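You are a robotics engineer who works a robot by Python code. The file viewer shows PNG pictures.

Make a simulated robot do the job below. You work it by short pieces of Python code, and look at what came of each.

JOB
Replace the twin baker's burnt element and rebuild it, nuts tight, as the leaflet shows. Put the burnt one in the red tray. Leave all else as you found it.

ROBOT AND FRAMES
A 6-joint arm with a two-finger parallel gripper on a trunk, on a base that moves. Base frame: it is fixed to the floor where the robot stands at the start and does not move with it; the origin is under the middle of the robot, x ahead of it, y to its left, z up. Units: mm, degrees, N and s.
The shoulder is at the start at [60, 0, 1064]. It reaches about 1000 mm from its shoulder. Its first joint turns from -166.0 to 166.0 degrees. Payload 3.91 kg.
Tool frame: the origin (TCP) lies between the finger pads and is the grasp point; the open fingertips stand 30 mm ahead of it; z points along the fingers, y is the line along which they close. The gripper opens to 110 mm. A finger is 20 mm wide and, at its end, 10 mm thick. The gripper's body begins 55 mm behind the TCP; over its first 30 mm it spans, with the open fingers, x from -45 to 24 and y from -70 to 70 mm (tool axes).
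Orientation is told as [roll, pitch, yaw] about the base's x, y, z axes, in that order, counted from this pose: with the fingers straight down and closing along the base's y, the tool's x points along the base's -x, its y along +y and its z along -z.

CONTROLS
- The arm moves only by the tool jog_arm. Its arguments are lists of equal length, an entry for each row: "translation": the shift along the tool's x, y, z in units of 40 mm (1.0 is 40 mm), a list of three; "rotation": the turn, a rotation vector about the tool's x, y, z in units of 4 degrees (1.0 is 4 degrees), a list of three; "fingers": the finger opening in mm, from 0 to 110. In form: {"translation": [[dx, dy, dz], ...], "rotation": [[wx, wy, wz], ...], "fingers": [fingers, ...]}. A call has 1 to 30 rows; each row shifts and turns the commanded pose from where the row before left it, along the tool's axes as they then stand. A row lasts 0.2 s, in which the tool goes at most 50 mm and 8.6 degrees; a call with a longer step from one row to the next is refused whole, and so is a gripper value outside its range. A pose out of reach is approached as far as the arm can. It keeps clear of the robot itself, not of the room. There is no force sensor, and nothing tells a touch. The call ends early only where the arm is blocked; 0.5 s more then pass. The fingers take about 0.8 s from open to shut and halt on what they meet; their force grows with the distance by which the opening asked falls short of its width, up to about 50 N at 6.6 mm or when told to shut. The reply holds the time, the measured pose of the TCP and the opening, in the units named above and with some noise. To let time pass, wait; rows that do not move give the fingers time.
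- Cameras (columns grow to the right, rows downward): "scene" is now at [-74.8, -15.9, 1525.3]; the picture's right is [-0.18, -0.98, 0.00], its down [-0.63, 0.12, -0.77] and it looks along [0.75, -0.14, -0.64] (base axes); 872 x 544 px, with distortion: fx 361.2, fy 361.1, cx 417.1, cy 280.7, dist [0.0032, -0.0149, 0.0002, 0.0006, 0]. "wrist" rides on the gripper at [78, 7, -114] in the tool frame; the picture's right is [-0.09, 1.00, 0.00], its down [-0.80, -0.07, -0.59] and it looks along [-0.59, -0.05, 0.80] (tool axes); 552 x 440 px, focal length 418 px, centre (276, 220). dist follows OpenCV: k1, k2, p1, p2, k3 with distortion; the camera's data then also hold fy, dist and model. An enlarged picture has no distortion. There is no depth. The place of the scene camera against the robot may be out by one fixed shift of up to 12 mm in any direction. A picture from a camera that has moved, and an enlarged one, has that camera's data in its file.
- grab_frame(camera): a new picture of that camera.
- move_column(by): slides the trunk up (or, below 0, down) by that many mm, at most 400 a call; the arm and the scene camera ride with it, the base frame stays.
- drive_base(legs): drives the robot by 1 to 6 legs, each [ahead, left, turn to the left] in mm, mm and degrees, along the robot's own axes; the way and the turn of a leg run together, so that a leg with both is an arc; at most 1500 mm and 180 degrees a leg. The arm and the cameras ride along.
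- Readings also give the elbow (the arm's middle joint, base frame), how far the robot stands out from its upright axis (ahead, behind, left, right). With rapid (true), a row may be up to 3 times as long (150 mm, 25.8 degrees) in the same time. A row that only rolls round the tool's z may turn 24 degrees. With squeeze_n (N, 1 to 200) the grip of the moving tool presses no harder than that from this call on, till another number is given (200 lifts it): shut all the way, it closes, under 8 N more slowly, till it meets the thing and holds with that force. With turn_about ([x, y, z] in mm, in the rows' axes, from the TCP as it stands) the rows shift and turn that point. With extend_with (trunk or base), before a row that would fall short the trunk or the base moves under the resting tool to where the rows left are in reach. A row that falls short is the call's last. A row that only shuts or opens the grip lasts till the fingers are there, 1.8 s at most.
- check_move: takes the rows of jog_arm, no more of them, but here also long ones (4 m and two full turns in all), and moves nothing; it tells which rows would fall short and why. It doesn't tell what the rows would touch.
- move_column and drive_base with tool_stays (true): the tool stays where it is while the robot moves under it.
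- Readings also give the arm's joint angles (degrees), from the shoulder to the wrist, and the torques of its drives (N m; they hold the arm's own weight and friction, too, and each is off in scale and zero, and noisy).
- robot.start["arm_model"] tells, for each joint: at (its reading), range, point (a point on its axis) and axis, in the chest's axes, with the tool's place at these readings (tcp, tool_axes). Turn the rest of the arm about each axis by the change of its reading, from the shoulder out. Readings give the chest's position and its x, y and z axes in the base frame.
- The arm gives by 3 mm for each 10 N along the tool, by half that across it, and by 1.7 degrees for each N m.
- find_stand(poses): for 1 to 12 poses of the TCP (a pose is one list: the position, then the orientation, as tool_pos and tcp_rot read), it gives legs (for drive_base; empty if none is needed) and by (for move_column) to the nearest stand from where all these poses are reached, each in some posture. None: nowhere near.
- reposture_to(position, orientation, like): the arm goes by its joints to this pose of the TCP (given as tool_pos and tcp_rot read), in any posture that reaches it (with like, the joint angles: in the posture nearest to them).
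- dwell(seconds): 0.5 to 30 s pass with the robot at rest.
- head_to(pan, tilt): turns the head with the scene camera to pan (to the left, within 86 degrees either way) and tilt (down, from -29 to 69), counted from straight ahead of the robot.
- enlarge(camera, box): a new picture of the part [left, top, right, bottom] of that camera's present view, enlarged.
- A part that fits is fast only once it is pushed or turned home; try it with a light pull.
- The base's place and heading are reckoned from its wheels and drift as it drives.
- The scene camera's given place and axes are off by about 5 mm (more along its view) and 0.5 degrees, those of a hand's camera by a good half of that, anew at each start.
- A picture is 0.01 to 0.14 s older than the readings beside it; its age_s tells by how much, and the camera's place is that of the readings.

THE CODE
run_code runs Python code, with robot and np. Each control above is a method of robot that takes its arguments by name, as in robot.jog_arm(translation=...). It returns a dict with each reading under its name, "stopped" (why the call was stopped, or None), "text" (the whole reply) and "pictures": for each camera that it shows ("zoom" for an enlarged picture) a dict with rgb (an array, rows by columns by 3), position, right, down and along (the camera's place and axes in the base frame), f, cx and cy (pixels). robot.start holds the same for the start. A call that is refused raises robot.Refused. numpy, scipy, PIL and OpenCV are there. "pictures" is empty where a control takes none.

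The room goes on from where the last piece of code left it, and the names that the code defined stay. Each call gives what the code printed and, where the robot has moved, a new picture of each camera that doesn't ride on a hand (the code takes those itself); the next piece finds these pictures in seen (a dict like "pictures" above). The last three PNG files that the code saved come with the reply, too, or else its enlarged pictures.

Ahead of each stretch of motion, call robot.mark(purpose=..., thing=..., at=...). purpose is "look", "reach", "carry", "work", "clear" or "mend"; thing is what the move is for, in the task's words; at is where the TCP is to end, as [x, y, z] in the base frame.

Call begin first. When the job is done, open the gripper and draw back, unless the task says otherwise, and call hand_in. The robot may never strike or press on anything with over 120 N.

Request:
begin()

```text
The code runs in /workdir/runs/start0.
clock: 0.0
tool_pos: [264.0, 399.9, 1173.2]
tcp_rot: [-0.2, 0.0, 0.0]
width: 110.2
joint angles: [-71.2, 19.4, 0.0, 79.9, 0.0, 80.7, 71.2]
joint torques: [-0.01, -14.91, -0.46, -7.78, -0.77, 0.03, -0.01]
elbow: [90.9, 89.3, 1486.0]
trunk travel left (down, up): [-479.0, 61.0]
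robot x, y, heading: [0.1, 2.0, 0.1]
stands out: [309.0, 280.0, 470.0, 280.0]
chest position: [-0.0, 2.9, 1064.1]
chest axes: [[1.0, 0.0, 0.0], [0.0, 1.0, -0.0012], [0.0, 0.0012, 1.0]]
head pan, tilt: [-10.5, 40.1]
at 0 s; pictures: scene
```

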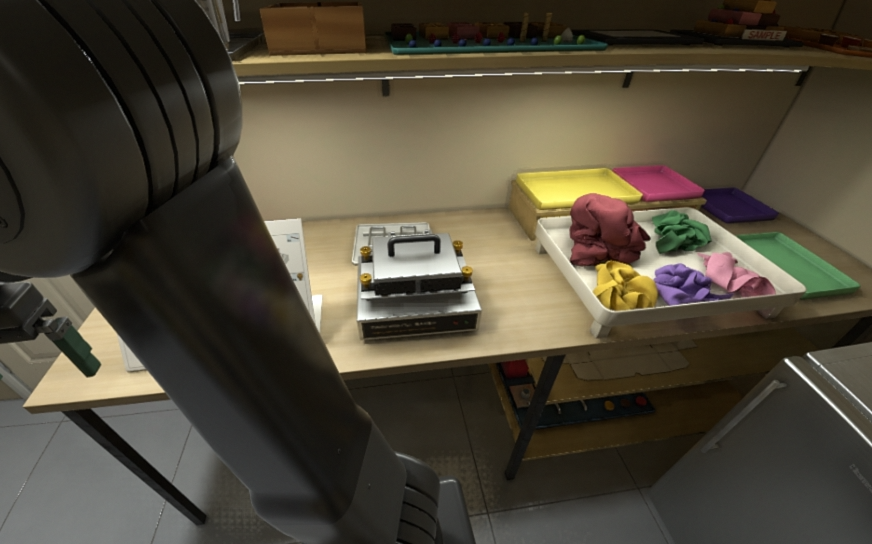

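```python
import json
from PIL import Image
print({k:v for k,v in robot.start.items() if k not in('pictures','text')})
r=robot.enlarge(camera='scene',box=[330,200,500,350])
Image.fromarray(r['pictures']['zoom']['rgb']).save('z1.png')
print({k:v for k,v in r['pictures']['zoom'].items() if k!='rgb'})
r=robot.grab_frame(camera='wrist')
Image.fromarray(r['pictures']['wrist']['rgb']).save('w.png')
print({k:v for k,v in r['pictures']['wrist'].items() if k!='rgb'})
print({k:v for k,v in robot.start['pictures']['scene'].items() if k!='rgb'})
```

```text
{'stopped': None, 'clock': 0.0, 'tool_pos': [264.0, 399.9, 1173.2], 'tcp_rot': [-0.2, 0.0, 0.0], 'width': 110.2, 'joint angles': [-71.2, 19.4, 0.0, 79.9, 0.0, 80.7, 71.2], 'joint torques': [-0.01, -14.91, -0.46, -7.78, -0.77, 0.03, -0.01], 'elbow': [90.9, 89.3, 1486.0], 'trunk travel left (down, up)': [-479.0, 61.0], 'robot x, y, heading': [0.1, 2.0, 0.1], 'stands out': [309.0, 280.0, 470.0, 280.0], 'chest position': [-0.0, 2.9, 1064.1], 'chest axes': [[1.0, 0.0, 0.0], [0.0, 1.0, -0.0012], [0.0, 0.0012, 1.0]], 'head pan, tilt': [-10.5, 40.1], 'arm_model': {'at': [-71.24, 19.45, 0.0, 79.87, 0.0, 80.68, 71.23], 'range': [[-164.0, 164.0], [-84.0, 118.0], [0.0, 0.0], [2.0, 152.0], [-164.0, 164.0], [-115.0, 115.0], [-172.0, 172.0]], 'point': [[60.0, -1.0, -179.9], [60.0, -1.3, 0.1], [73.8, 39.3, 121.8], [90.9, 89.2, 422.3], [124.8, 189.2, 354.5], [264.2, 397.1, 315.1], [264.2, 397.2, 245.1]], 'axis': [[0.0, 0.0012, -1.0], [-0.9469, 0.3216, 0.0004], [0.0, 0.0, 0.0], [-0.9469, 0.3216, 0.0004], [0.3173, 0.9346, -0.1608], [-0.9469, 0.3216, 0.0004], [0.0, 0.0012, -1.0]], 'slides': [False, False, False, False, False, False, False], 'tcp': [264.2, 397.3, 110.1], 'tool_axes': [[-1.0, -0.0002, 0.0], [-0.0002, 1.0, 0.0012], [0.0, 0.0012, -1.0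]]}}
{'position': array([ -74.8,  -15.9, 1525.3]), 'right': array([-0.183 , -0.9831,  0.0012]), 'down': array([-0.6333,  0.117 , -0.765 ]), 'along': array([ 0.752 , -0.1407, -0.644 ]), 'f': 1312.2, 'cx': 443.7, 'cy': 293.1, 'age_s': 0.021}
{'position': array([ 184.7,  407.3, 1287.3]), 'right': array([ 0.087 ,  0.9962, -0.0014]), 'down': array([ 0.8012, -0.0691,  0.5944]), 'along': array([ 0.592 , -0.0528, -0.8041]), 'f': 417.6, 'cx': 276.0, 'cy': 220.0, 'age_s': 0.037}
{'position': array([ -74.8,  -15.9, 1525.3]), 'right': array([-0.183 , -0.9831,  0.0012]), 'down': array([-0.6333,  0.117 , -0.765 ]), 'along': array([ 0.752 , -0.1407, -0.644 ]), 'f': 361.2, 'cx': 417.1, 'cy': 280.7, 'fy': 361.1, 'dist': array([ 0.0032, -0.0149,  0.0002,  0.0006,  0.    ]), 'model': 'radial', 'age_s': 0.021}
at 0 s; pictures: z1.png, w.png
```

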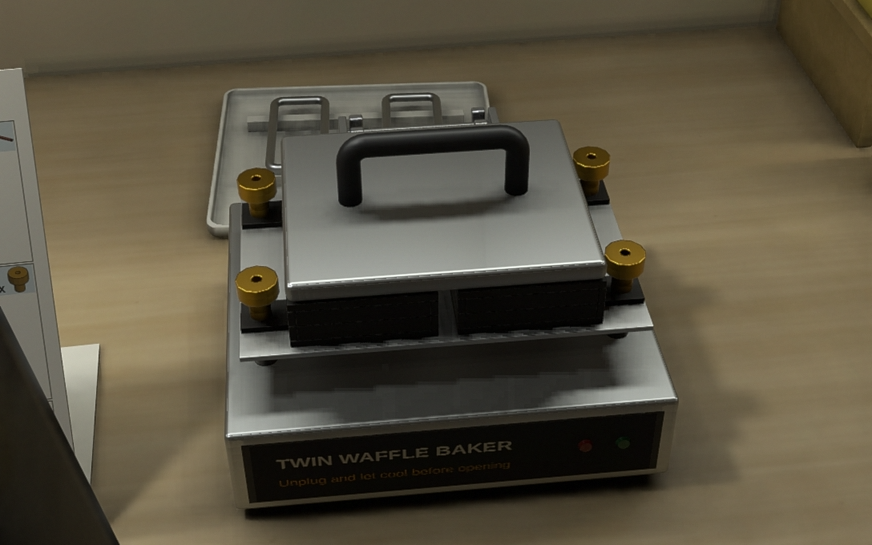

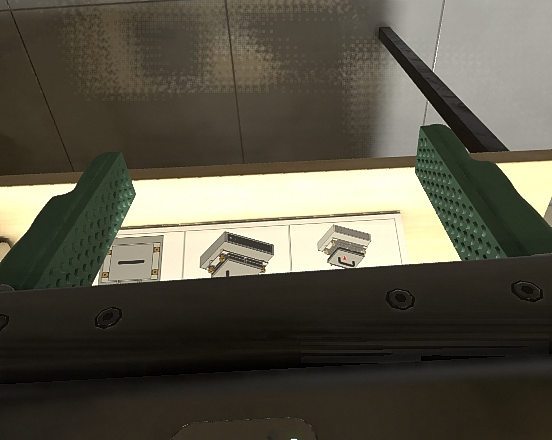

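```python
def save(r,name,cam=None):
    p=r['pictures']; k=cam or list(p)[0]
    Image.fromarray(p[k]['rgb']).save(name); return p[k]
a=save(robot.enlarge(camera='scene',box=[220,200,370,350]),'z1.png')
a=save(robot.enlarge(camera='scene',box=[20,260,220,420]),'z2.png')
a=save(robot.enlarge(camera='scene',box=[480,300,700,480]),'z3.png')
```

```text
at 0 s; pictures: z1.png, z2.png, z3.png
```

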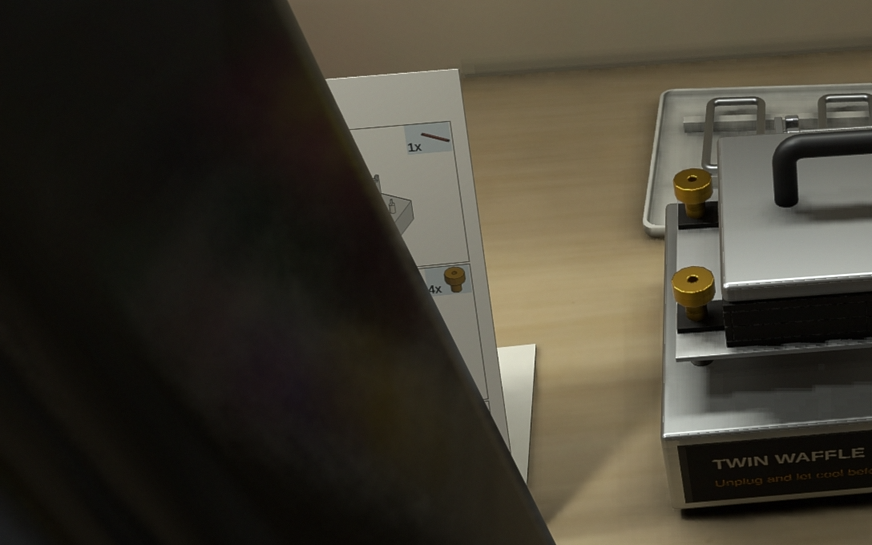

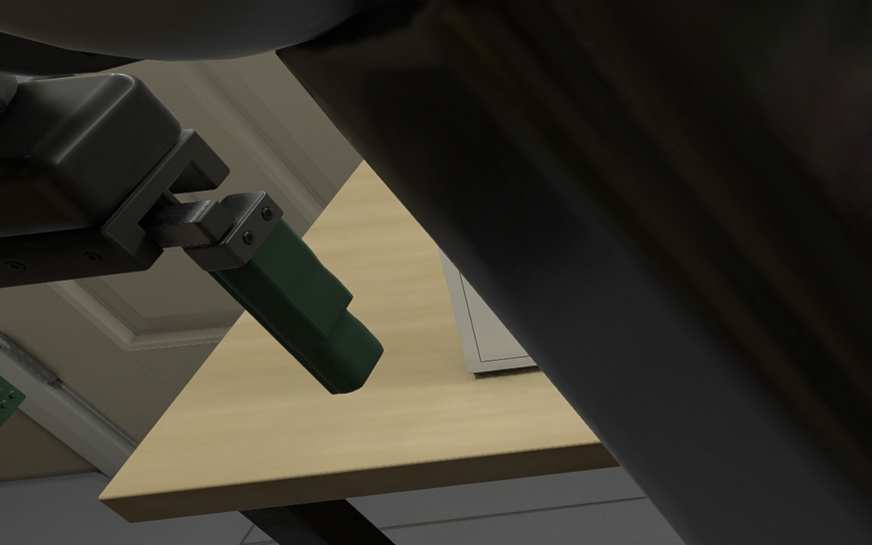

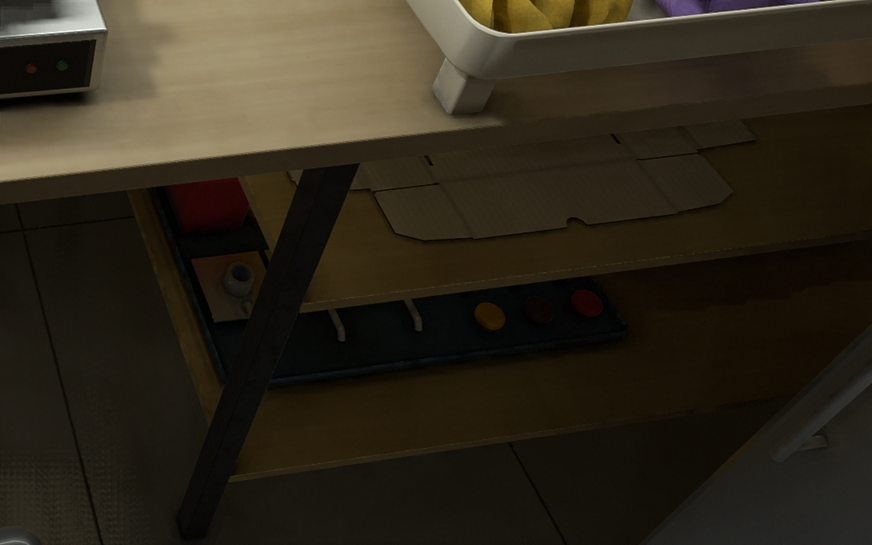

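```python
import cv2
from scipy.spatial.transform import Rotation as Rot
np.set_printoptions(precision=1,suppress=True,linewidth=160)
def ray(p,u,v):
    if 'dist' in p and p['dist'] is not None:
        K=np.array([[p['f'],0,p['cx']],[0,p.get('fy',p['f']),p['cy']],[0,0,1]])
        x,y=cv2.undistortPoints(np.array([[[u,v]]],float),K,np.array(p['dist'],float))[0,0]
    else:
        x,y=(u-p['cx'])/p['f'],(v-p['cy'])/p['f']
    d=np.array(p['along'])+x*np.array(p['right'])+y*np.array(p['down'])
    return np.array(p['position'],float),d/np.linalg.norm(d)
def onz(p,u,v,z):
    o,d=ray(p,u,v); return o+d*(z-o[2])/d[2]
def tri(*obs):
    A=np.zeros((3,3));b=np.zeros(3);rs=[]
    for p,u,v in obs:
        o,d=ray(p,u,v);M=np.eye(3)-np.outer(d,d);A+=M;b+=M@o;rs.append((o,M))
    x=np.linalg.solve(A,b)
    return x,[round(float(np.linalg.norm(M@(x-o))),1) for o,M in rs]
def proj(p,X):
    q=np.array(X,float)-p['position']
    x,y,z=q@p['right'],q@p['down'],q@p['along']
    x/=z;y/=z
    if 'dist' in p and p['dist'] is not None:
        k1,k2,p1,p2,k3=p['dist'];r2=x*x+y*y;s=1+k1*r2+k2*r2*r2+k3*r2**3
        x,y=x*s+2*p1*x*y+p2*(r2+2*x*x),y*s+p1*(r2+2*y*y)+2*p2*x*y
    return np.array([p['cx']+p['f']*x,p['cy']+p.get('fy',p['f'])*y])
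W0=robot.grab_frame(camera='wrist')['pictures']['wrist']
Z2=robot.enlarge(camera='scene',box=[20,260,220,420])['pictures']['zoom']
Z1=robot.enlarge(camera='scene',box=[330,200,500,350])['pictures']['zoom']
S0=robot.start['pictures']['scene']
print(tri((Z2,471,374),(W0,401,212)))
for z in (800,830,860):
    print(z,onz(Z2,100,499,z),onz(Z2,598,442,z),onz(W0,0,175,z),onz(W0,550,150,z),onz(W0,0,186,z),onz(W0,550,161,z),onz(S0,550,348,z))
print(robot.check_move.__doc__)
print([m for m in dir(robot) if not m.startswith('_')])
```

```text
(array([521.8, 542.1, 840.3]), [5.7, 5.7])
800 [501.4 774.5 800. ] [487.7 466.9 800. ] [436.5  11.9 800. ] [462.  737.2 800. ] [453.2   3.5 800. ] [478.4 742.  800. ] [ 448.2 -459.1  800. ]
830 [477.6 741.8 830. ] [464.5 446.9 830. ] [421.   36.2 830. ] [444.9 716.9 830. ] [436.7  28.4 830. ] [460.4 721.4 830. ] [ 426.6 -440.8  830. ]
860 [453.7 709.1 860. ] [441.2 426.9 860. ] [405.5  60.5 860. ] [427.8 696.6 860. ] [420.2  53.3 860. ] [442.3 700.8 860. ] [ 404.9 -422.4  860. ]
None
['Refused', 'start']
at 0 s; pictures: 008_zoom.png, 009_zoom.png
```

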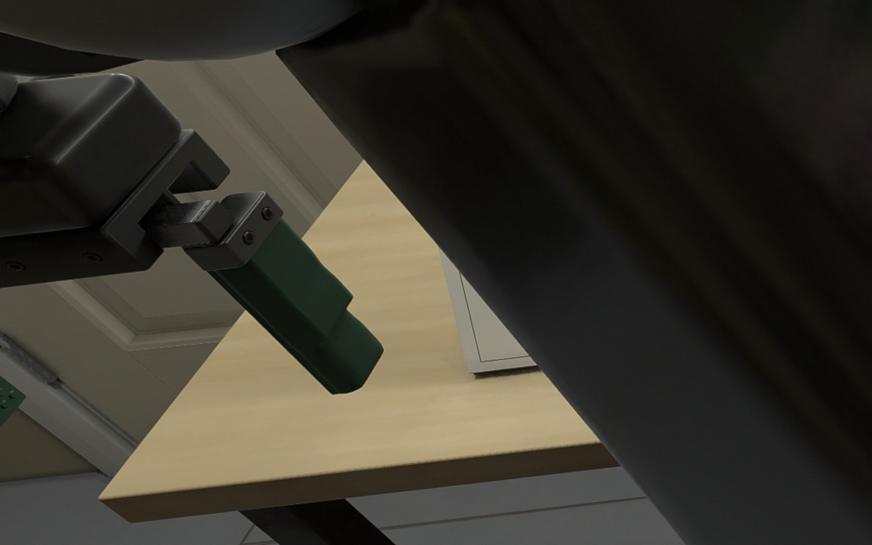

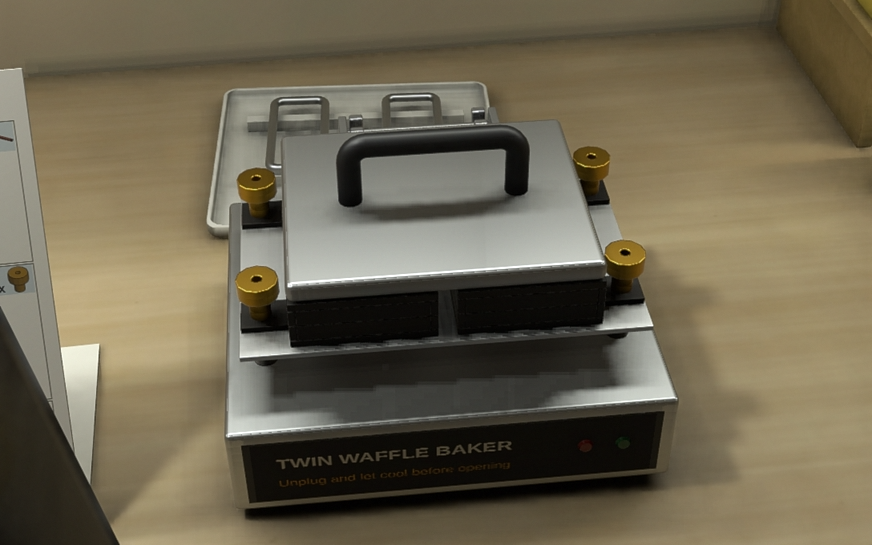

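```python
zt=845
for n,(u,v) in dict(bFL=(246,511),bFR=(660,478),trayFL=(208,232),trayBL=(224,90),trayBR=(488,84),wallL=(30,72),wallR=(770,25)).items():
    print(n,onz(Z1,u,v,zt))
for z in (930,950,970):
    print(z,[onz(Z1,u,v,z) for u,v in ((256,279),(625,252),(256,178),(591,157))])
for z in (1250,1300,1350):
    print(z,onz(S0,400,55,z),onz(S0,800,53,z),onz(S0,400,77,z))
for z in (845,900,950,1000,1050):
    print(z,onz(S0,301,219,z))
print(onz(S0,322,296,845))
a=save(robot.enlarge(camera='scene',box=[340,210,440,275]),'z1.png')
a=save(robot.enlarge(camera='scene',box=[200,0,620,130]),'z2.png')
```

```text
bFL [520.1   7.8 845. ]
bFR [ 497.8 -275.   845. ]
trayFL [835.5  18.1 845. ]
trayBL [1064.6   -8.4  845. ]
trayBR [1028.6 -266.8  845. ]
wallL [1134.6  181.4  845. ]
wallR [1091.9 -586.9  845. ]
930 [array([660. , -17.1, 930. ]), array([ 642.2, -285. ,  930. ]), array([785.3, -26.6, 930. ]), array([ 765.8, -293.4,  930. ])]
950 [array([635.3, -17.1, 950. ]), array([ 618.1, -275.9,  950. ]), array([756.4, -26.2, 950. ]), array([ 737.6, -284.1,  950. ])]
970 [array([610.6, -17.1, 970. ]), array([ 594. , -266.9,  970. ]), array([727.5, -25.8, 970. ]), array([ 709.3, -274.8,  970. ])]
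1250 [1853.6 -294.4 1250. ] [ 1775.9 -2497.9  1250. ] [1376.5 -223.5 1250. ]
1300 [1503.4 -243.8 1300. ] [ 1439.8 -2047.1  1300. ] [1113.  -185.8 1300. ]
1350 [1153.1 -193.2 1350. ] [ 1103.6 -1596.4  1350. ] [ 849.4 -148.1 1350. ]
845 [1142.6  190.   845. ]
900 [1044.2  173.4  900. ]
950 [954.7 158.2 950. ]
1000 [ 865.2  143.1 1000. ]
1050 [ 775.7  128.  1050. ]
[702.7 107.9 845. ]
at 0 s; pictures: z1.png, z2.png
```

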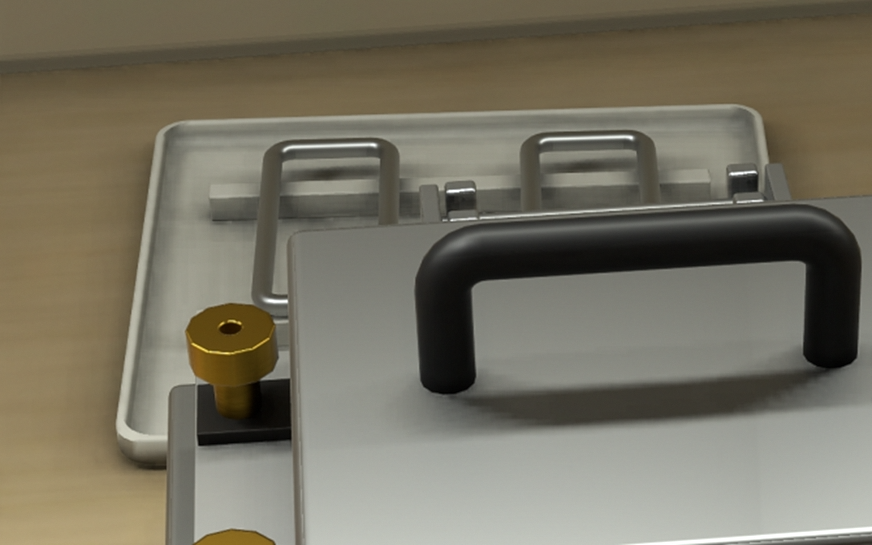

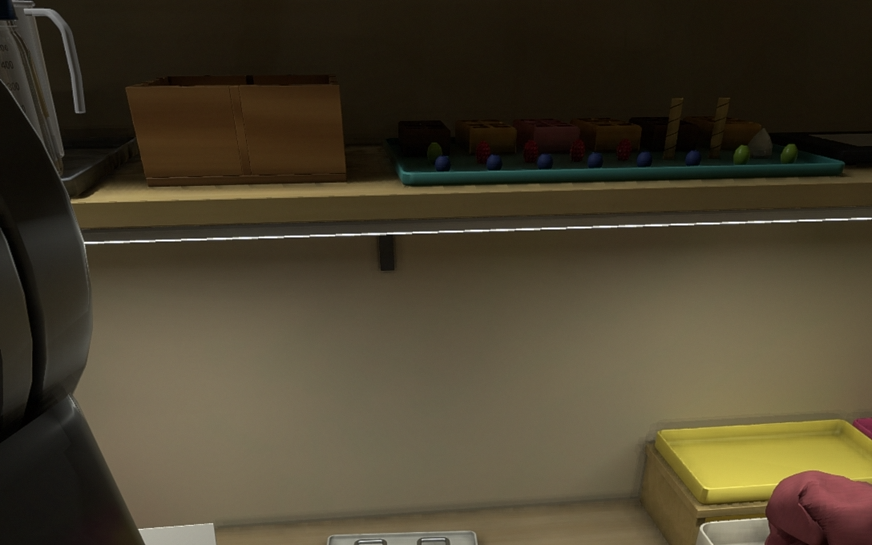

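```python
R0=np.diag([-1.,1,-1])
def RM(rpy): return Rot.from_euler('xyz',rpy,degrees=True).as_matrix()@R0
def RPY(R): return Rot.from_matrix(R@R0).as_euler('xyz',degrees=True)
class St: pass
st=St(); st.p=np.array(robot.start['tool_pos'],float); st.R=RM([0,0,0]); st.w=110.; st.last=robot.start
def show(r):
    print('t',r['clock'],'pos',r['tool_pos'],'rot',r['tcp_rot'],'w',r['width'],'stop',r['stopped'],'\n  q',r['joint angles'],'\n  tq',r['joint torques'])
def rows_from(poses,p0=None,R0_=None):
    p=st.p.copy() if p0 is None else p0; R=st.R.copy() if R0_ is None else R0_
    T=[];Wv=[];F=[]
    for (p1,R1,w) in poses:
        T.append((R.T@(p1-p)/40).tolist()); Wv.append((np.degrees(Rot.from_matrix(R.T@R1).as_rotvec())/4).tolist()); F.append(float(np.clip(w,0,110)))
        p,R=p1,R1
    return T,Wv,F
def seg(p0,Ra,w0,p1,Rb,w1,v=40,wr=7,ease=True,n=None):
    rv=Rot.from_matrix(Ra.T@Rb).as_rotvec(); ang=np.degrees(np.linalg.norm(rv)); d=np.linalg.norm(p1-p0)
    m=max(d/v,ang/wr,1e-6)
    if n is None: n=int(np.ceil(m))+(2 if ease and m>2 else 0)
    n=max(n,1)
    wts=np.ones(n)
    if ease and n>=5: wts[0]=wts[-1]=.35; wts[1]=wts[-2]=.75
    s=np.cumsum(wts)/wts.sum()
    return [(p0+(p1-p0)*t,Ra@Rot.from_rotvec(rv*t).as_matrix(),w0+(w1-w0)*t) for t in s]
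def run(poses,quiet=False,**kw):
    r=None
    for i in range(0,len(poses),30):
        ch=poses[i:i+30]
        T,Wv,F=rows_from(ch)
        r=robot.jog_arm(translation=T,rotation=Wv,fingers=F,**kw)
        st.last=r; st.p,st.R,st.w=np.array(ch[-1][0],float),ch[-1][1].copy(),ch[-1][2]
        if r['stopped']:
            print('STOPPED',r['text']); st.p=np.array(r['tool_pos'],float); st.R=RM(r['tcp_rot']); break
    if not quiet: show(r)
    return r
def plan(wps,v=40,wr=7,ease=True):
    out=[];p,R,w=st.p,st.R,st.w
    for wp in wps:
        p1=np.array(wp[0],float) if wp[0] is not None else p
        R1=R if len(wp)<2 or wp[1] is None else (wp[1] if np.shape(wp[1])==(3,3) else RM(wp[1]))
        w1=w if len(wp)<3 or wp[2] is None else wp[2]
        vv=wp[3] if len(wp)>3 else v
        out+=seg(p,R,w,p1,R1,w1,vv,wr,ease); p,R,w=p1,R1,w1
    return out
def go(*wps,v=40,wr=7,ease=True,**kw): return run(plan(wps,v,wr,ease),**kw)
def chk(poses):
    T,Wv,F=rows_from(poses); return robot.check_move(translation=T,rotation=Wv,fingers=F)['text']
def wrist(name='w.png'): return save(robot.grab_frame(camera='wrist'),name,'wrist')
def zoom(cam,box,name='z.png'): return save(robot.enlarge(camera=cam,box=[int(b) for b in box]),name,'zoom')
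P=plan([((560,-130,1170),(0,0,0),110)])
print(len(P),chk(P))
robot.mark(purpose='look',thing='leaflet and twin baker',at=[560,-130,1170])
r=run(P)
print(r['text'])
W1=wrist()
```

```text
18 every row is in reach
t 4.8 pos [561.2, -129.8, 1170.2] rot [-0.2, 0.0, 0.0] w 110.2 stop None 
  q [7.3, 28.3, 0.0, 68.1, -0.1, 83.6, -7.3] 
  tq [-0.16, -18.39, -0.28, -7.63, -0.77, 0.04, -0.04]
clock: 4.8
tool_pos: [561.2, -129.8, 1170.2]
tcp_rot: [-0.2, 0.0, 0.0]
width: 110.2
joint angles: [7.3, 28.3, 0.0, 68.1, -0.1, 83.6, -7.3]
joint torques: [-0.16, -18.39, -0.28, -7.63, -0.77, 0.04, -0.04]
elbow: [215.8, -18.3, 1465.8]
joints allow a turn about the tool's z of: [180.0, -160.0]
trunk travel left (down, up): [-479.0, 61.0]
robot x, y, heading: [0.1, 2.0, 0.1]
stands out: [607.0, 280.0, 280.0, 280.0]
chest position: [1.7, -0.0, 1063.9]
chest axes: [[1.0, 0.0, -0.001], [0.0, 1.0, 0.0003], [0.001, -0.0003, 1.0]]
head pan, tilt: [-10.5, 40.1]
at 5 s; pictures: scene, w.png
```

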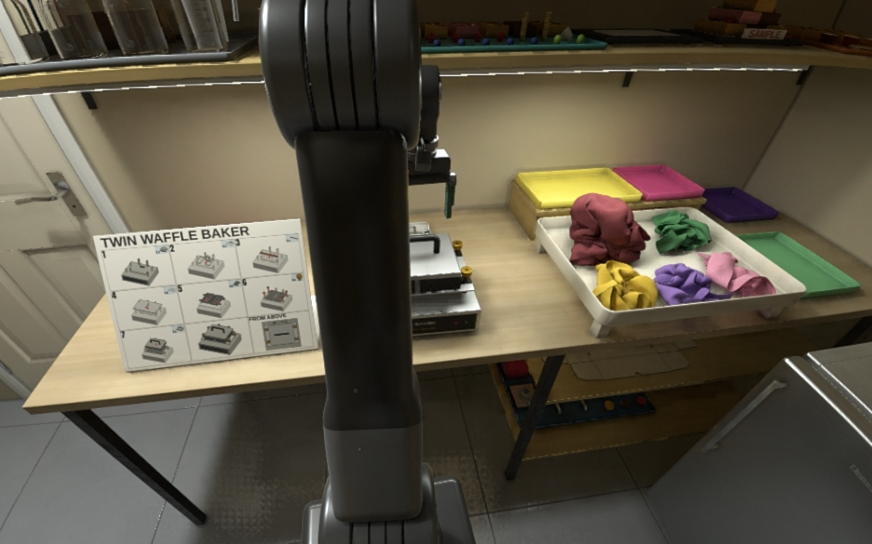

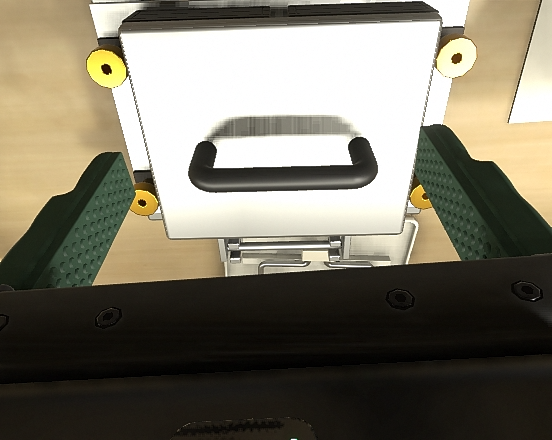

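```python
S1=seen['scene']
zoom('scene',[85,210,325,380],'z1.png')
zoom('scene',[95,238,245,295],'z2.png')
zoom('scene',[170,228,310,290],'z3.png')
```

```text
at 5 s; pictures: z1.png, z2.png, z3.png
```

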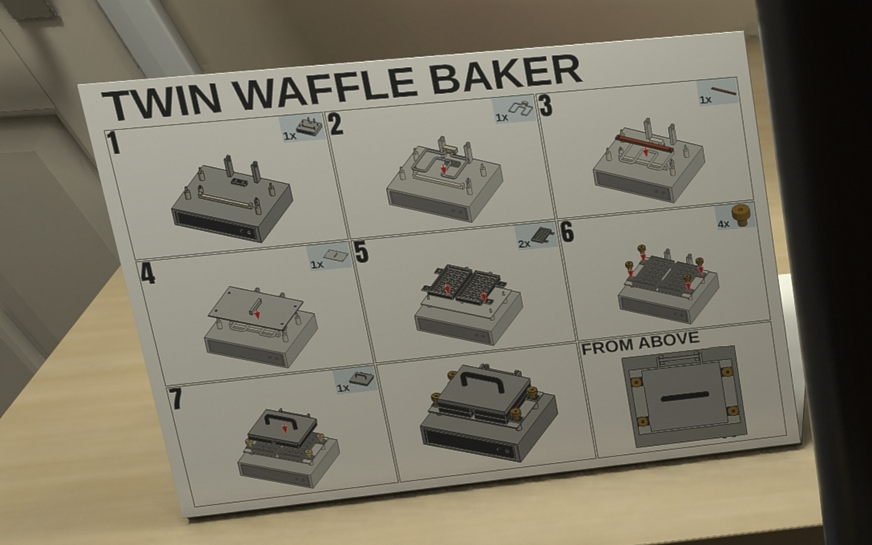

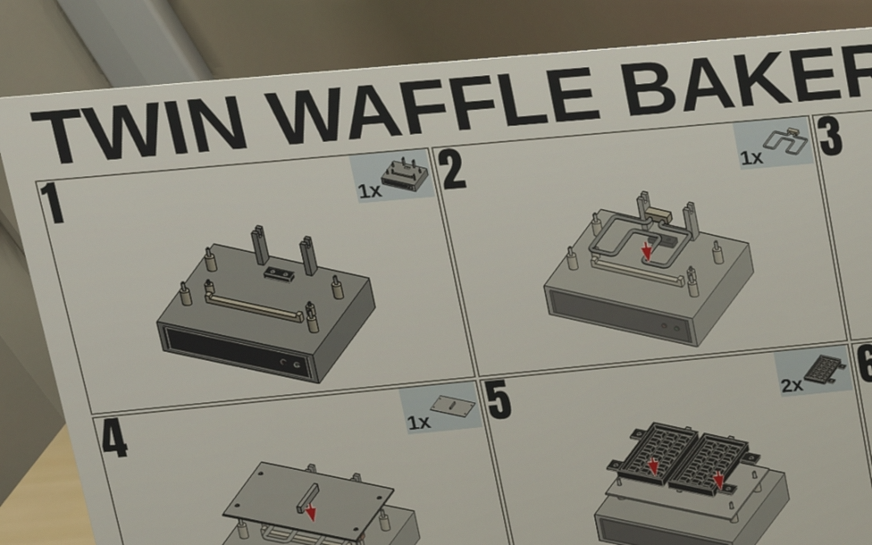

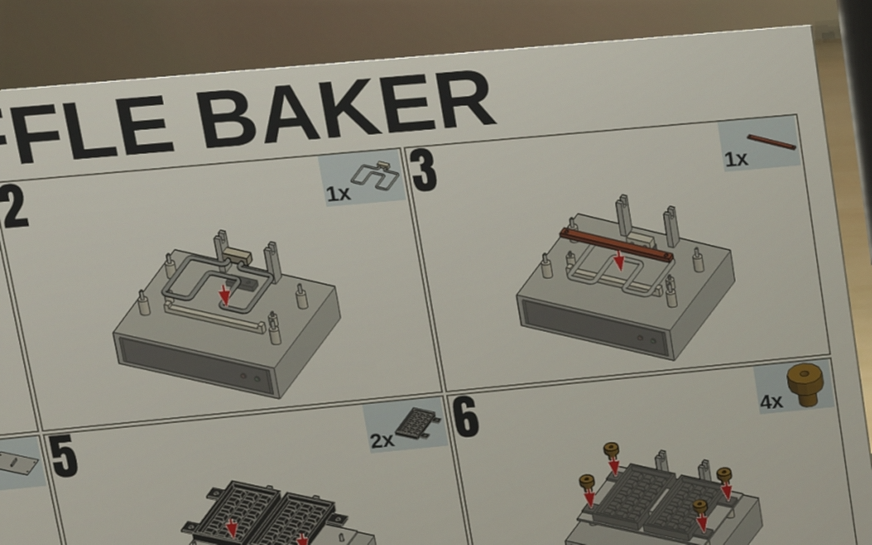

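```python
zoom('scene',[112,250,172,292],'z1.png')
zoom('scene',[178,243,238,285],'z2.png')
zoom('scene',[240,237,300,279],'z3.png')
```

```text
at 5 s; pictures: z1.png, z2.png, z3.png
```

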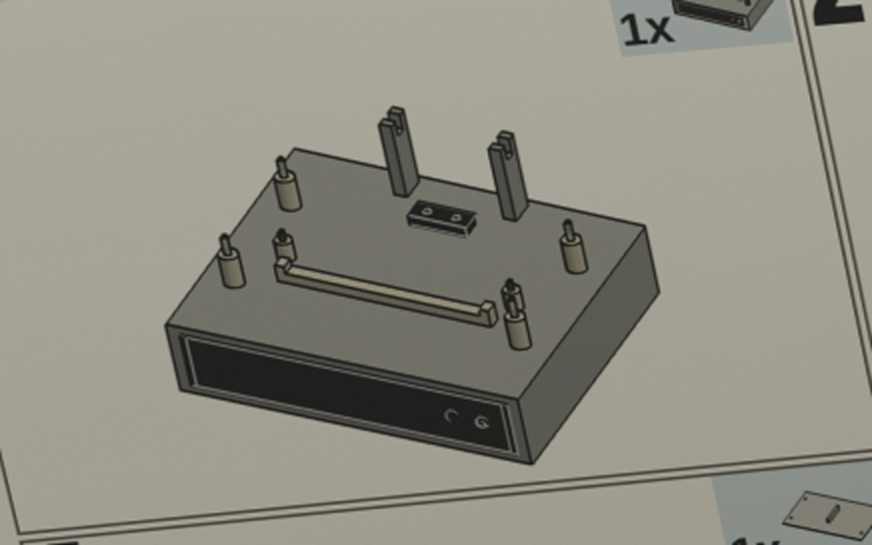

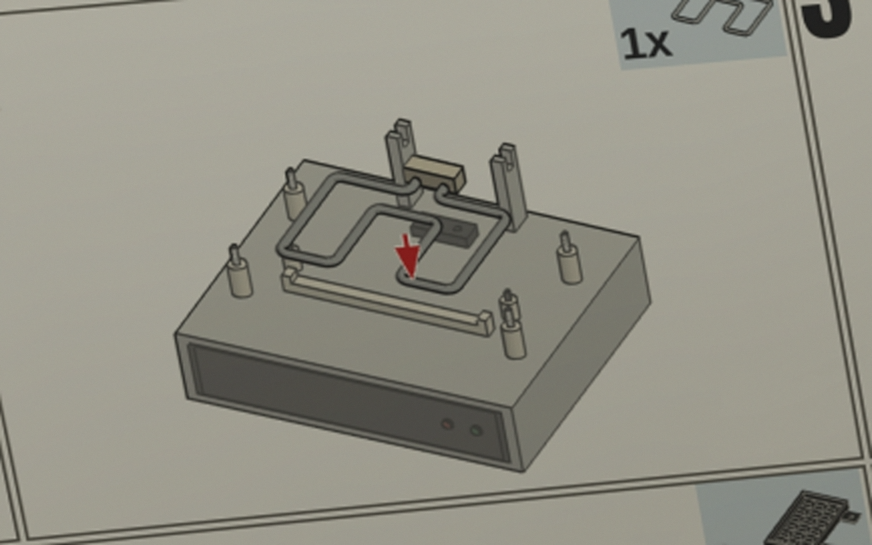

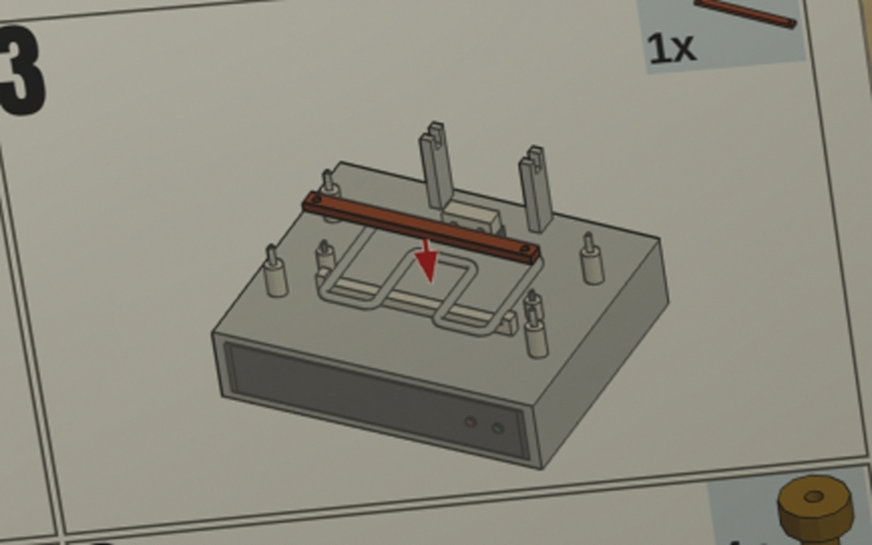

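```python
zoom('scene',[120,290,180,332],'z1.png')
zoom('scene',[184,282,244,324],'z2.png')
zoom('scene',[246,275,306,317],'z3.png')
```

```text
at 5 s; pictures: z1.png, z2.png, z3.png
```

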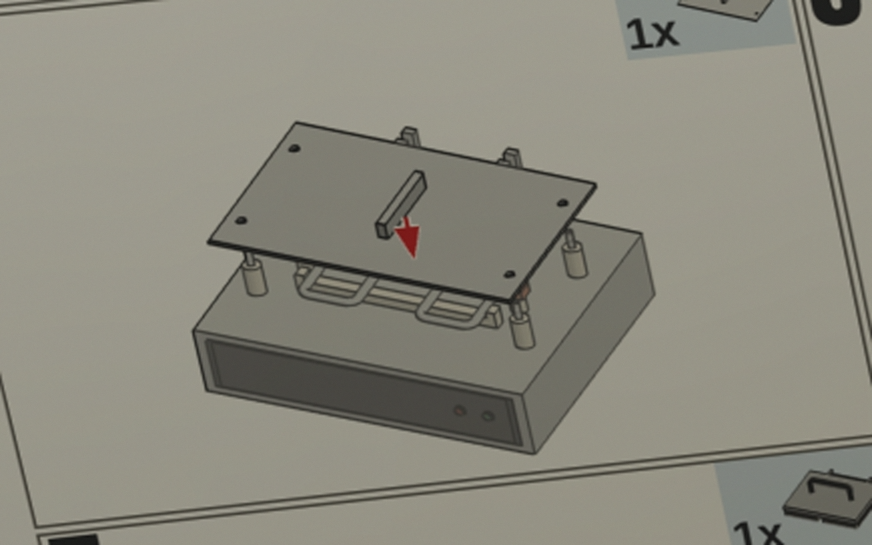

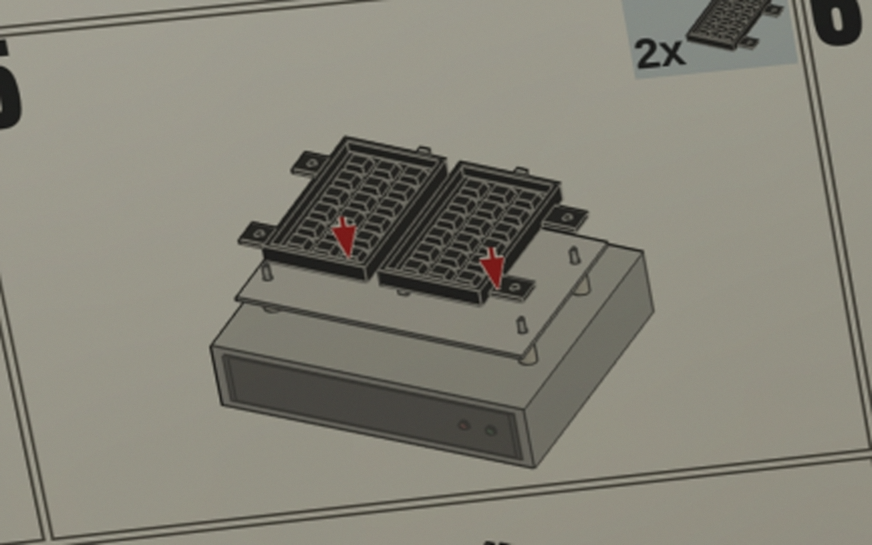

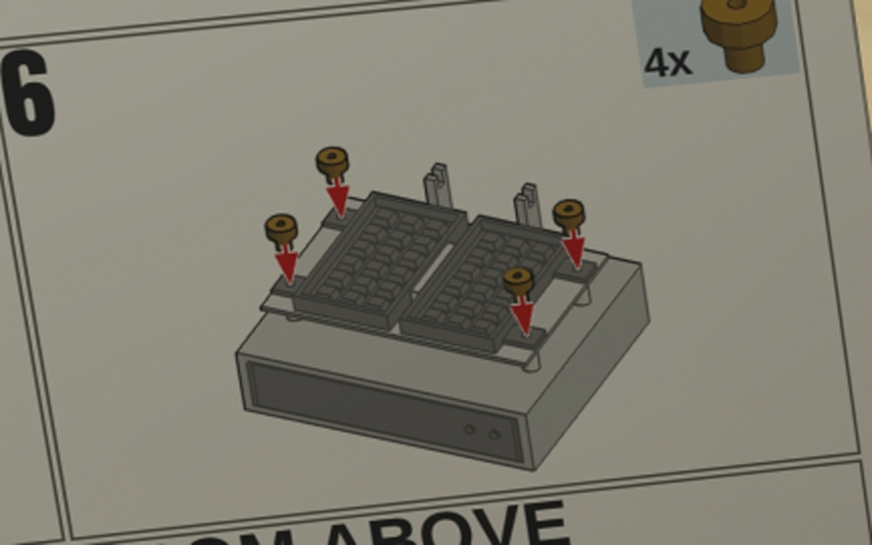

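```python
zoom('scene',[128,326,188,368],'z1.png')
zoom('scene',[190,318,250,360],'z2.png')
zoom('scene',[250,312,310,354],'z3.png')
```

```text
at 5 s; pictures: z1.png, z2.png, z3.png
```

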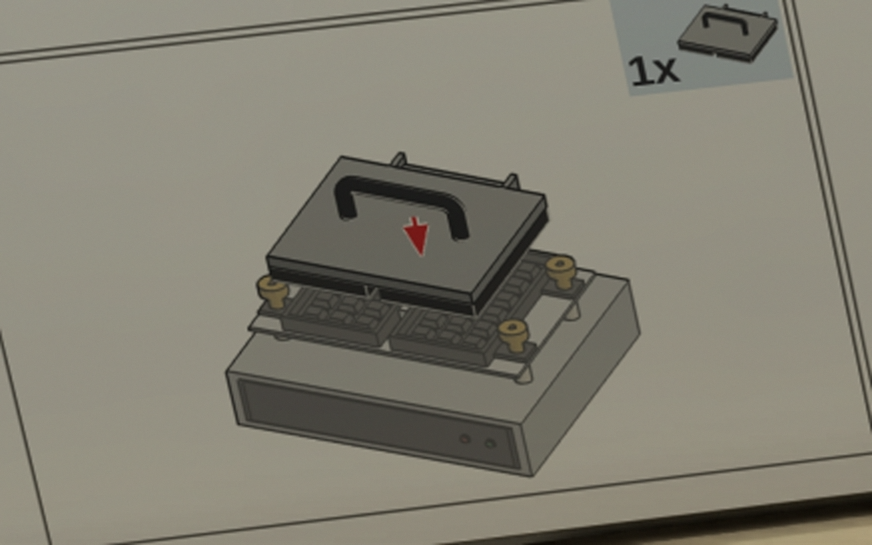

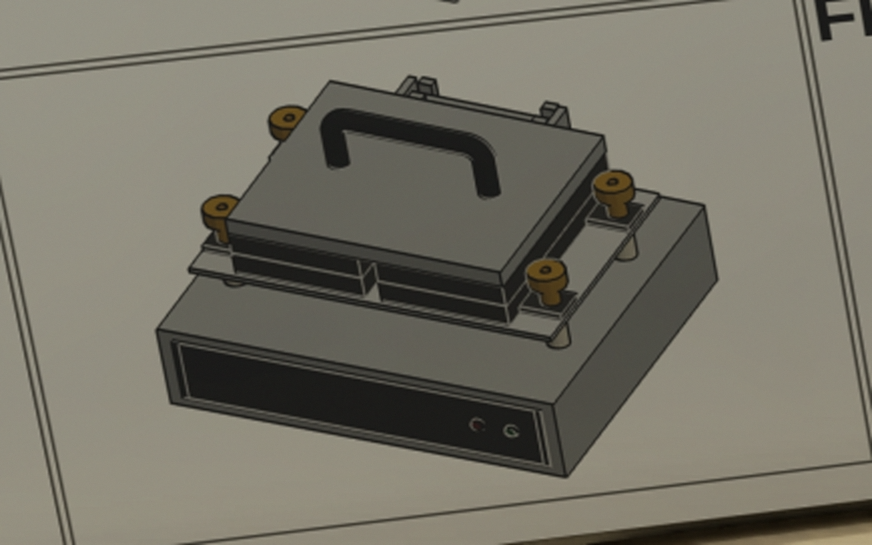

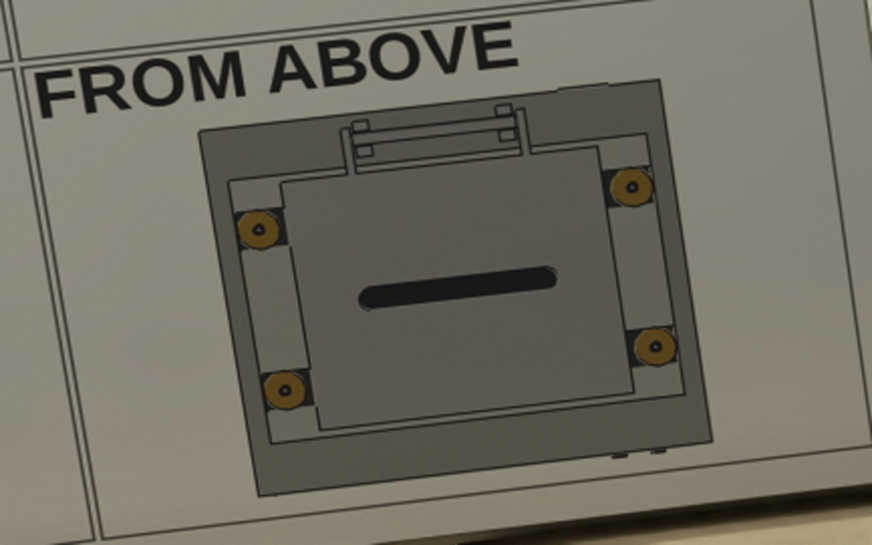

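```python
zoom('scene',[690,0,872,110],'z1.png')
zoom('scene',[480,340,580,420],'z2.png')
zoom('scene',[500,150,872,350],'z3.png')
```

```text
at 5 s; pictures: z1.png, z2.png, z3.png
```

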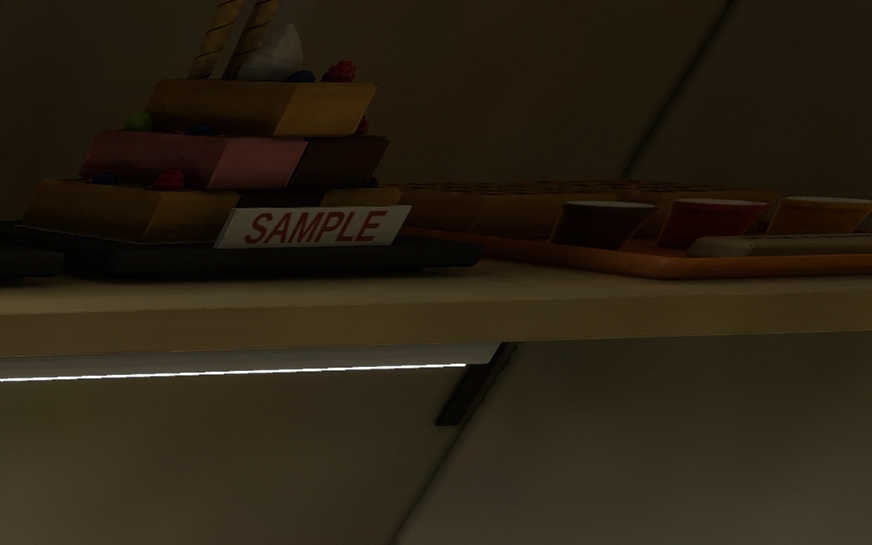

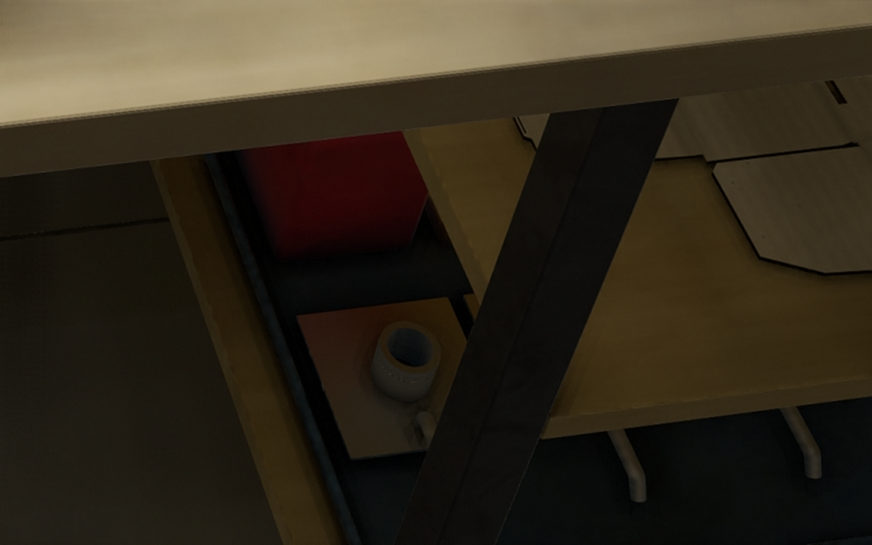

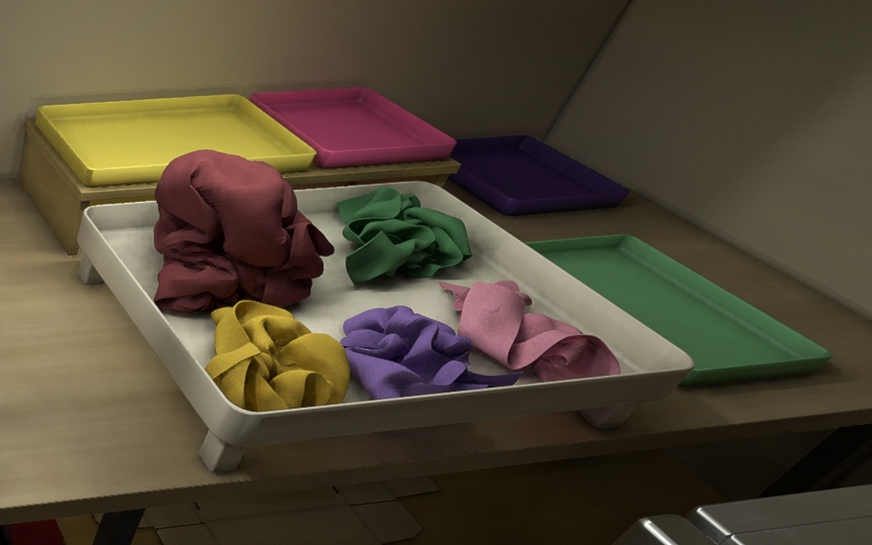

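```python
WZ=zoom('wrist',[60,0,500,290],'z1.png')
print({k:v for k,v in W1.items() if k!='rgb'})
for n,a,b in (('FL',(256,279),(457,58)),('FR',(625,252),(106,69)),('BL',(256,178),(423,196)),('BR',(591,157),(143,203))):
    print(n,tri((Z1,*a),(W1,*b)))
for n,(u,v) in dict(footF=(598,337),footB=(540,254),riserF=(530,238),riserB=(513,207),edgeR=(560,346),edgeL=(330,373),leafBL=(126,371),leafBR=(317,348)).items():
    print(n,onz(S1,u,v,845))
for n,(u,v) in dict(trayF=(605,312),trayB=(538,220)).items(): print(n,onz(S1,u,v,915))
for n,(u,v) in dict(legR=(510,478),legL=(198,522),fr=(652,488),shelfL=(520,458)).items(): print(n,onz(S1,u,v,0))
for z in (1000,1020,1040,1060,1080): print(z,onz(S1,95,237,z),onz(S1,301,219,z))
```

```text
{'position': array([ 482.4, -123.7, 1286.3]), 'right': array([ 0.1,  1. , -0. ]), 'down': array([ 0.8, -0.1,  0.6]), 'along': array([ 0.6, -0.1, -0.8]), 'f': 417.6, 'cx': 276.0, 'cy': 220.0, 'age_s': 0.022}
FL (array([ 567.7,  -15.4, 1006.1]), [1.9, 1.9])
FR (array([ 557.8, -249.8,  998.7]), [3.8, 3.8])
BL (array([ 672.4,  -24.5, 1008.8]), [0.9, 0.9])
BR (array([ 669. , -257. ,  996.8]), [4.8, 4.8])
footF [ 426.2 -564.3  845. ]
footB [ 777.5 -576.2  845. ]
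riserF [ 870.1 -583.4  845. ]
riserB [1084.3 -609.   845. ]
edgeR [ 417.1 -458.6  845. ]
edgeL [439.6  85.2 845. ]
leafBL [528.4 540.8 845. ]
leafBR [517.6 115.6 845. ]
trayF [ 442.7 -567.9  915. ]
trayB [ 868.  -595.2  915. ]
legR [ 440.2 -488.9    0. ]
legL [500.6 694.1   0. ]
fr [  300.3 -1020.9     0. ]
shelfL [ 506.7 -558.9    0. ]
1000 [ 873.2  677.9 1000. ] [ 865.   141.4 1000. ]
1020 [ 837.2  651.4 1020. ] [ 829.3  135.4 1020. ]
1040 [ 801.1  624.9 1040. ] [ 793.6  129.3 1040. ]
1060 [ 765.1  598.4 1060. ] [ 757.9  123.2 1060. ]
1080 [ 729.1  571.9 1080. ] [ 722.1  117.1 1080. ]
at 5 s; pictures: z1.png
```

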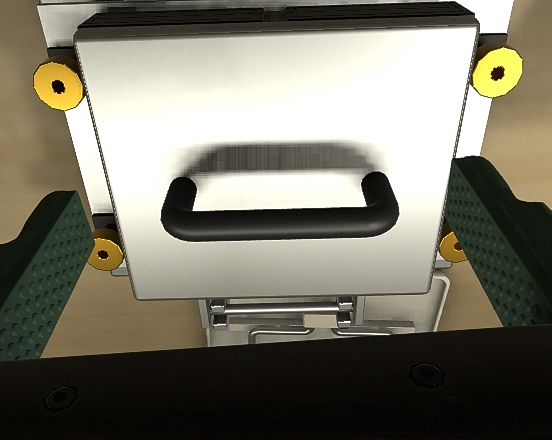

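```python
robot.mark(purpose='look',thing='red tray and floor beside the base',at=[560,-130,1170])
r=robot.head_to(pan=50,tilt=58)
print(r['text'])
```

```text
clock: 6.5
tool_pos: [561.3, -129.8, 1169.9]
tcp_rot: [-0.2, 0.1, 0.0]
width: 110.2
joint angles: [7.3, 28.3, 0.0, 68.1, -0.1, 83.6, -7.3]
joint torques: [-0.01, -18.56, -0.31, -7.91, -0.79, 0.0, -0.07]
elbow: [217.9, -20.7, 1467.6]
trunk travel left (down, up): [-479.0, 61.0]
robot x, y, heading: [0.1, 2.0, 0.1]
stands out: [607.0, 280.0, 280.0, 280.0]
chest position: [1.8, -0.0, 1063.9]
chest axes: [[1.0, 0.0, -0.0011], [0.0, 1.0, 0.0003], [0.0011, -0.0003, 1.0]]
head pan, tilt: [50.0, 58.0]
at 6 s; pictures: scene
```

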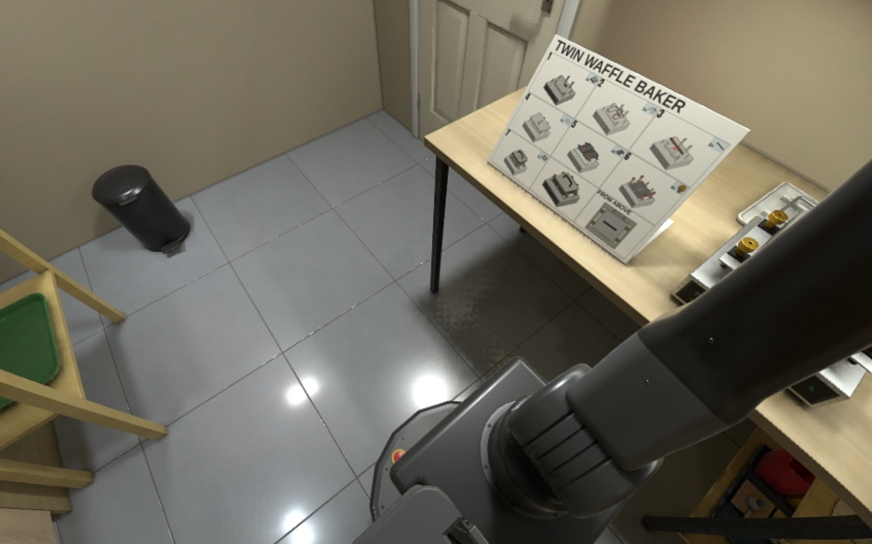

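```python
S2=seen['scene']
Z2b=zoom('scene',[660,160,830,320],'z1.png')
r=robot.head_to(pan=-65,tilt=42)
```

```text
at 9 s; pictures: scene, z1.png
```

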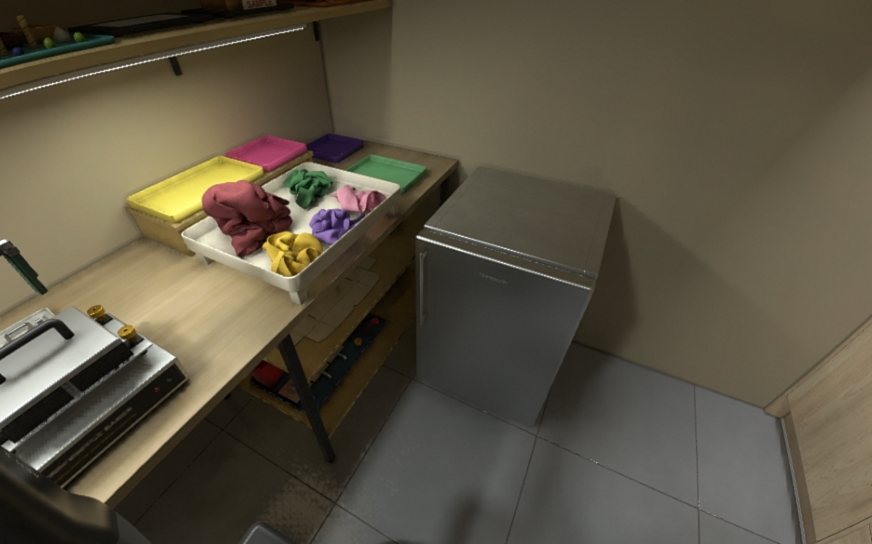

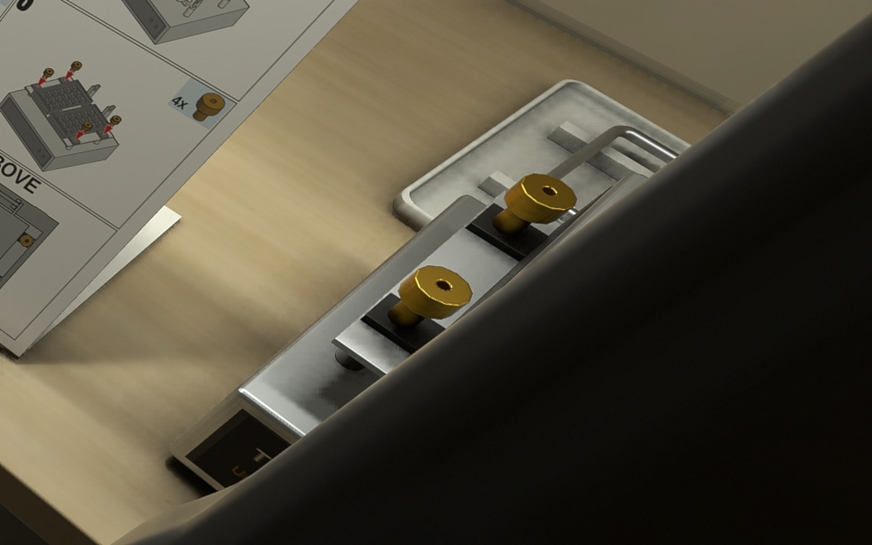

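```python
S3=seen['scene']
Z3=zoom('scene',[0,280,210,490],'z1.png')
print({k:v for k,v in S3.items() if k!='rgb'},{k:v for k,v in S2.items() if k!='rgb'})
print('leafBR',tri((S2,626,262),(S1,317,348)))
print('leafTR',tri((S2,750,130),(S1,301,219)))
print('leafBL',tri((S2,488,162),(S1,126,371),(W0,401,212)))
print('stand corner',tri((Z2b,181,218),(W1,509,122),(Z1,100,345)))
print('foot',tri((S3,299,303),(S1,598,337)))
```

```text
{'position': array([-128.2,  -86.8, 1522.2]), 'right': array([-0.9, -0.4,  0. ]), 'down': array([-0.3,  0.6, -0.7]), 'along': array([ 0.3, -0.7, -0.7]), 'f': 361.2, 'cx': 417.1, 'cy': 280.7, 'fy': 361.1, 'dist': array([ 0., -0.,  0.,  0.,  0.]), 'model': 'radial', 'age_s': 0.047} {'position': array([-118.7,   58.7, 1498.1]), 'right': array([ 0.8, -0.6, -0. ]), 'down': array([-0.5, -0.6, -0.5]), 'along': array([ 0.3,  0.4, -0.8]), 'f': 361.2, 'cx': 417.1, 'cy': 280.7, 'fy': 361.1, 'dist': array([ 0., -0.,  0.,  0.,  0.]), 'model': 'radial', 'age_s': 0.039}
leafBR (array([483.7, 108.7, 886.1]), [1.7, 1.7])
leafTR (array([ 656. ,  106.9, 1119.1]), [2.2, 2.2])
leafBL (array([522.2, 538.4, 845.8]), [6.2, 4.1, 10.0])
stand corner (array([680.4, 103.6, 870.4]), [0.7, 1.8, 2.3])
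foot (array([ 382.4, -516.4,  904.7]), [0.0, 0.0])
at 9 s; pictures: z1.png
```

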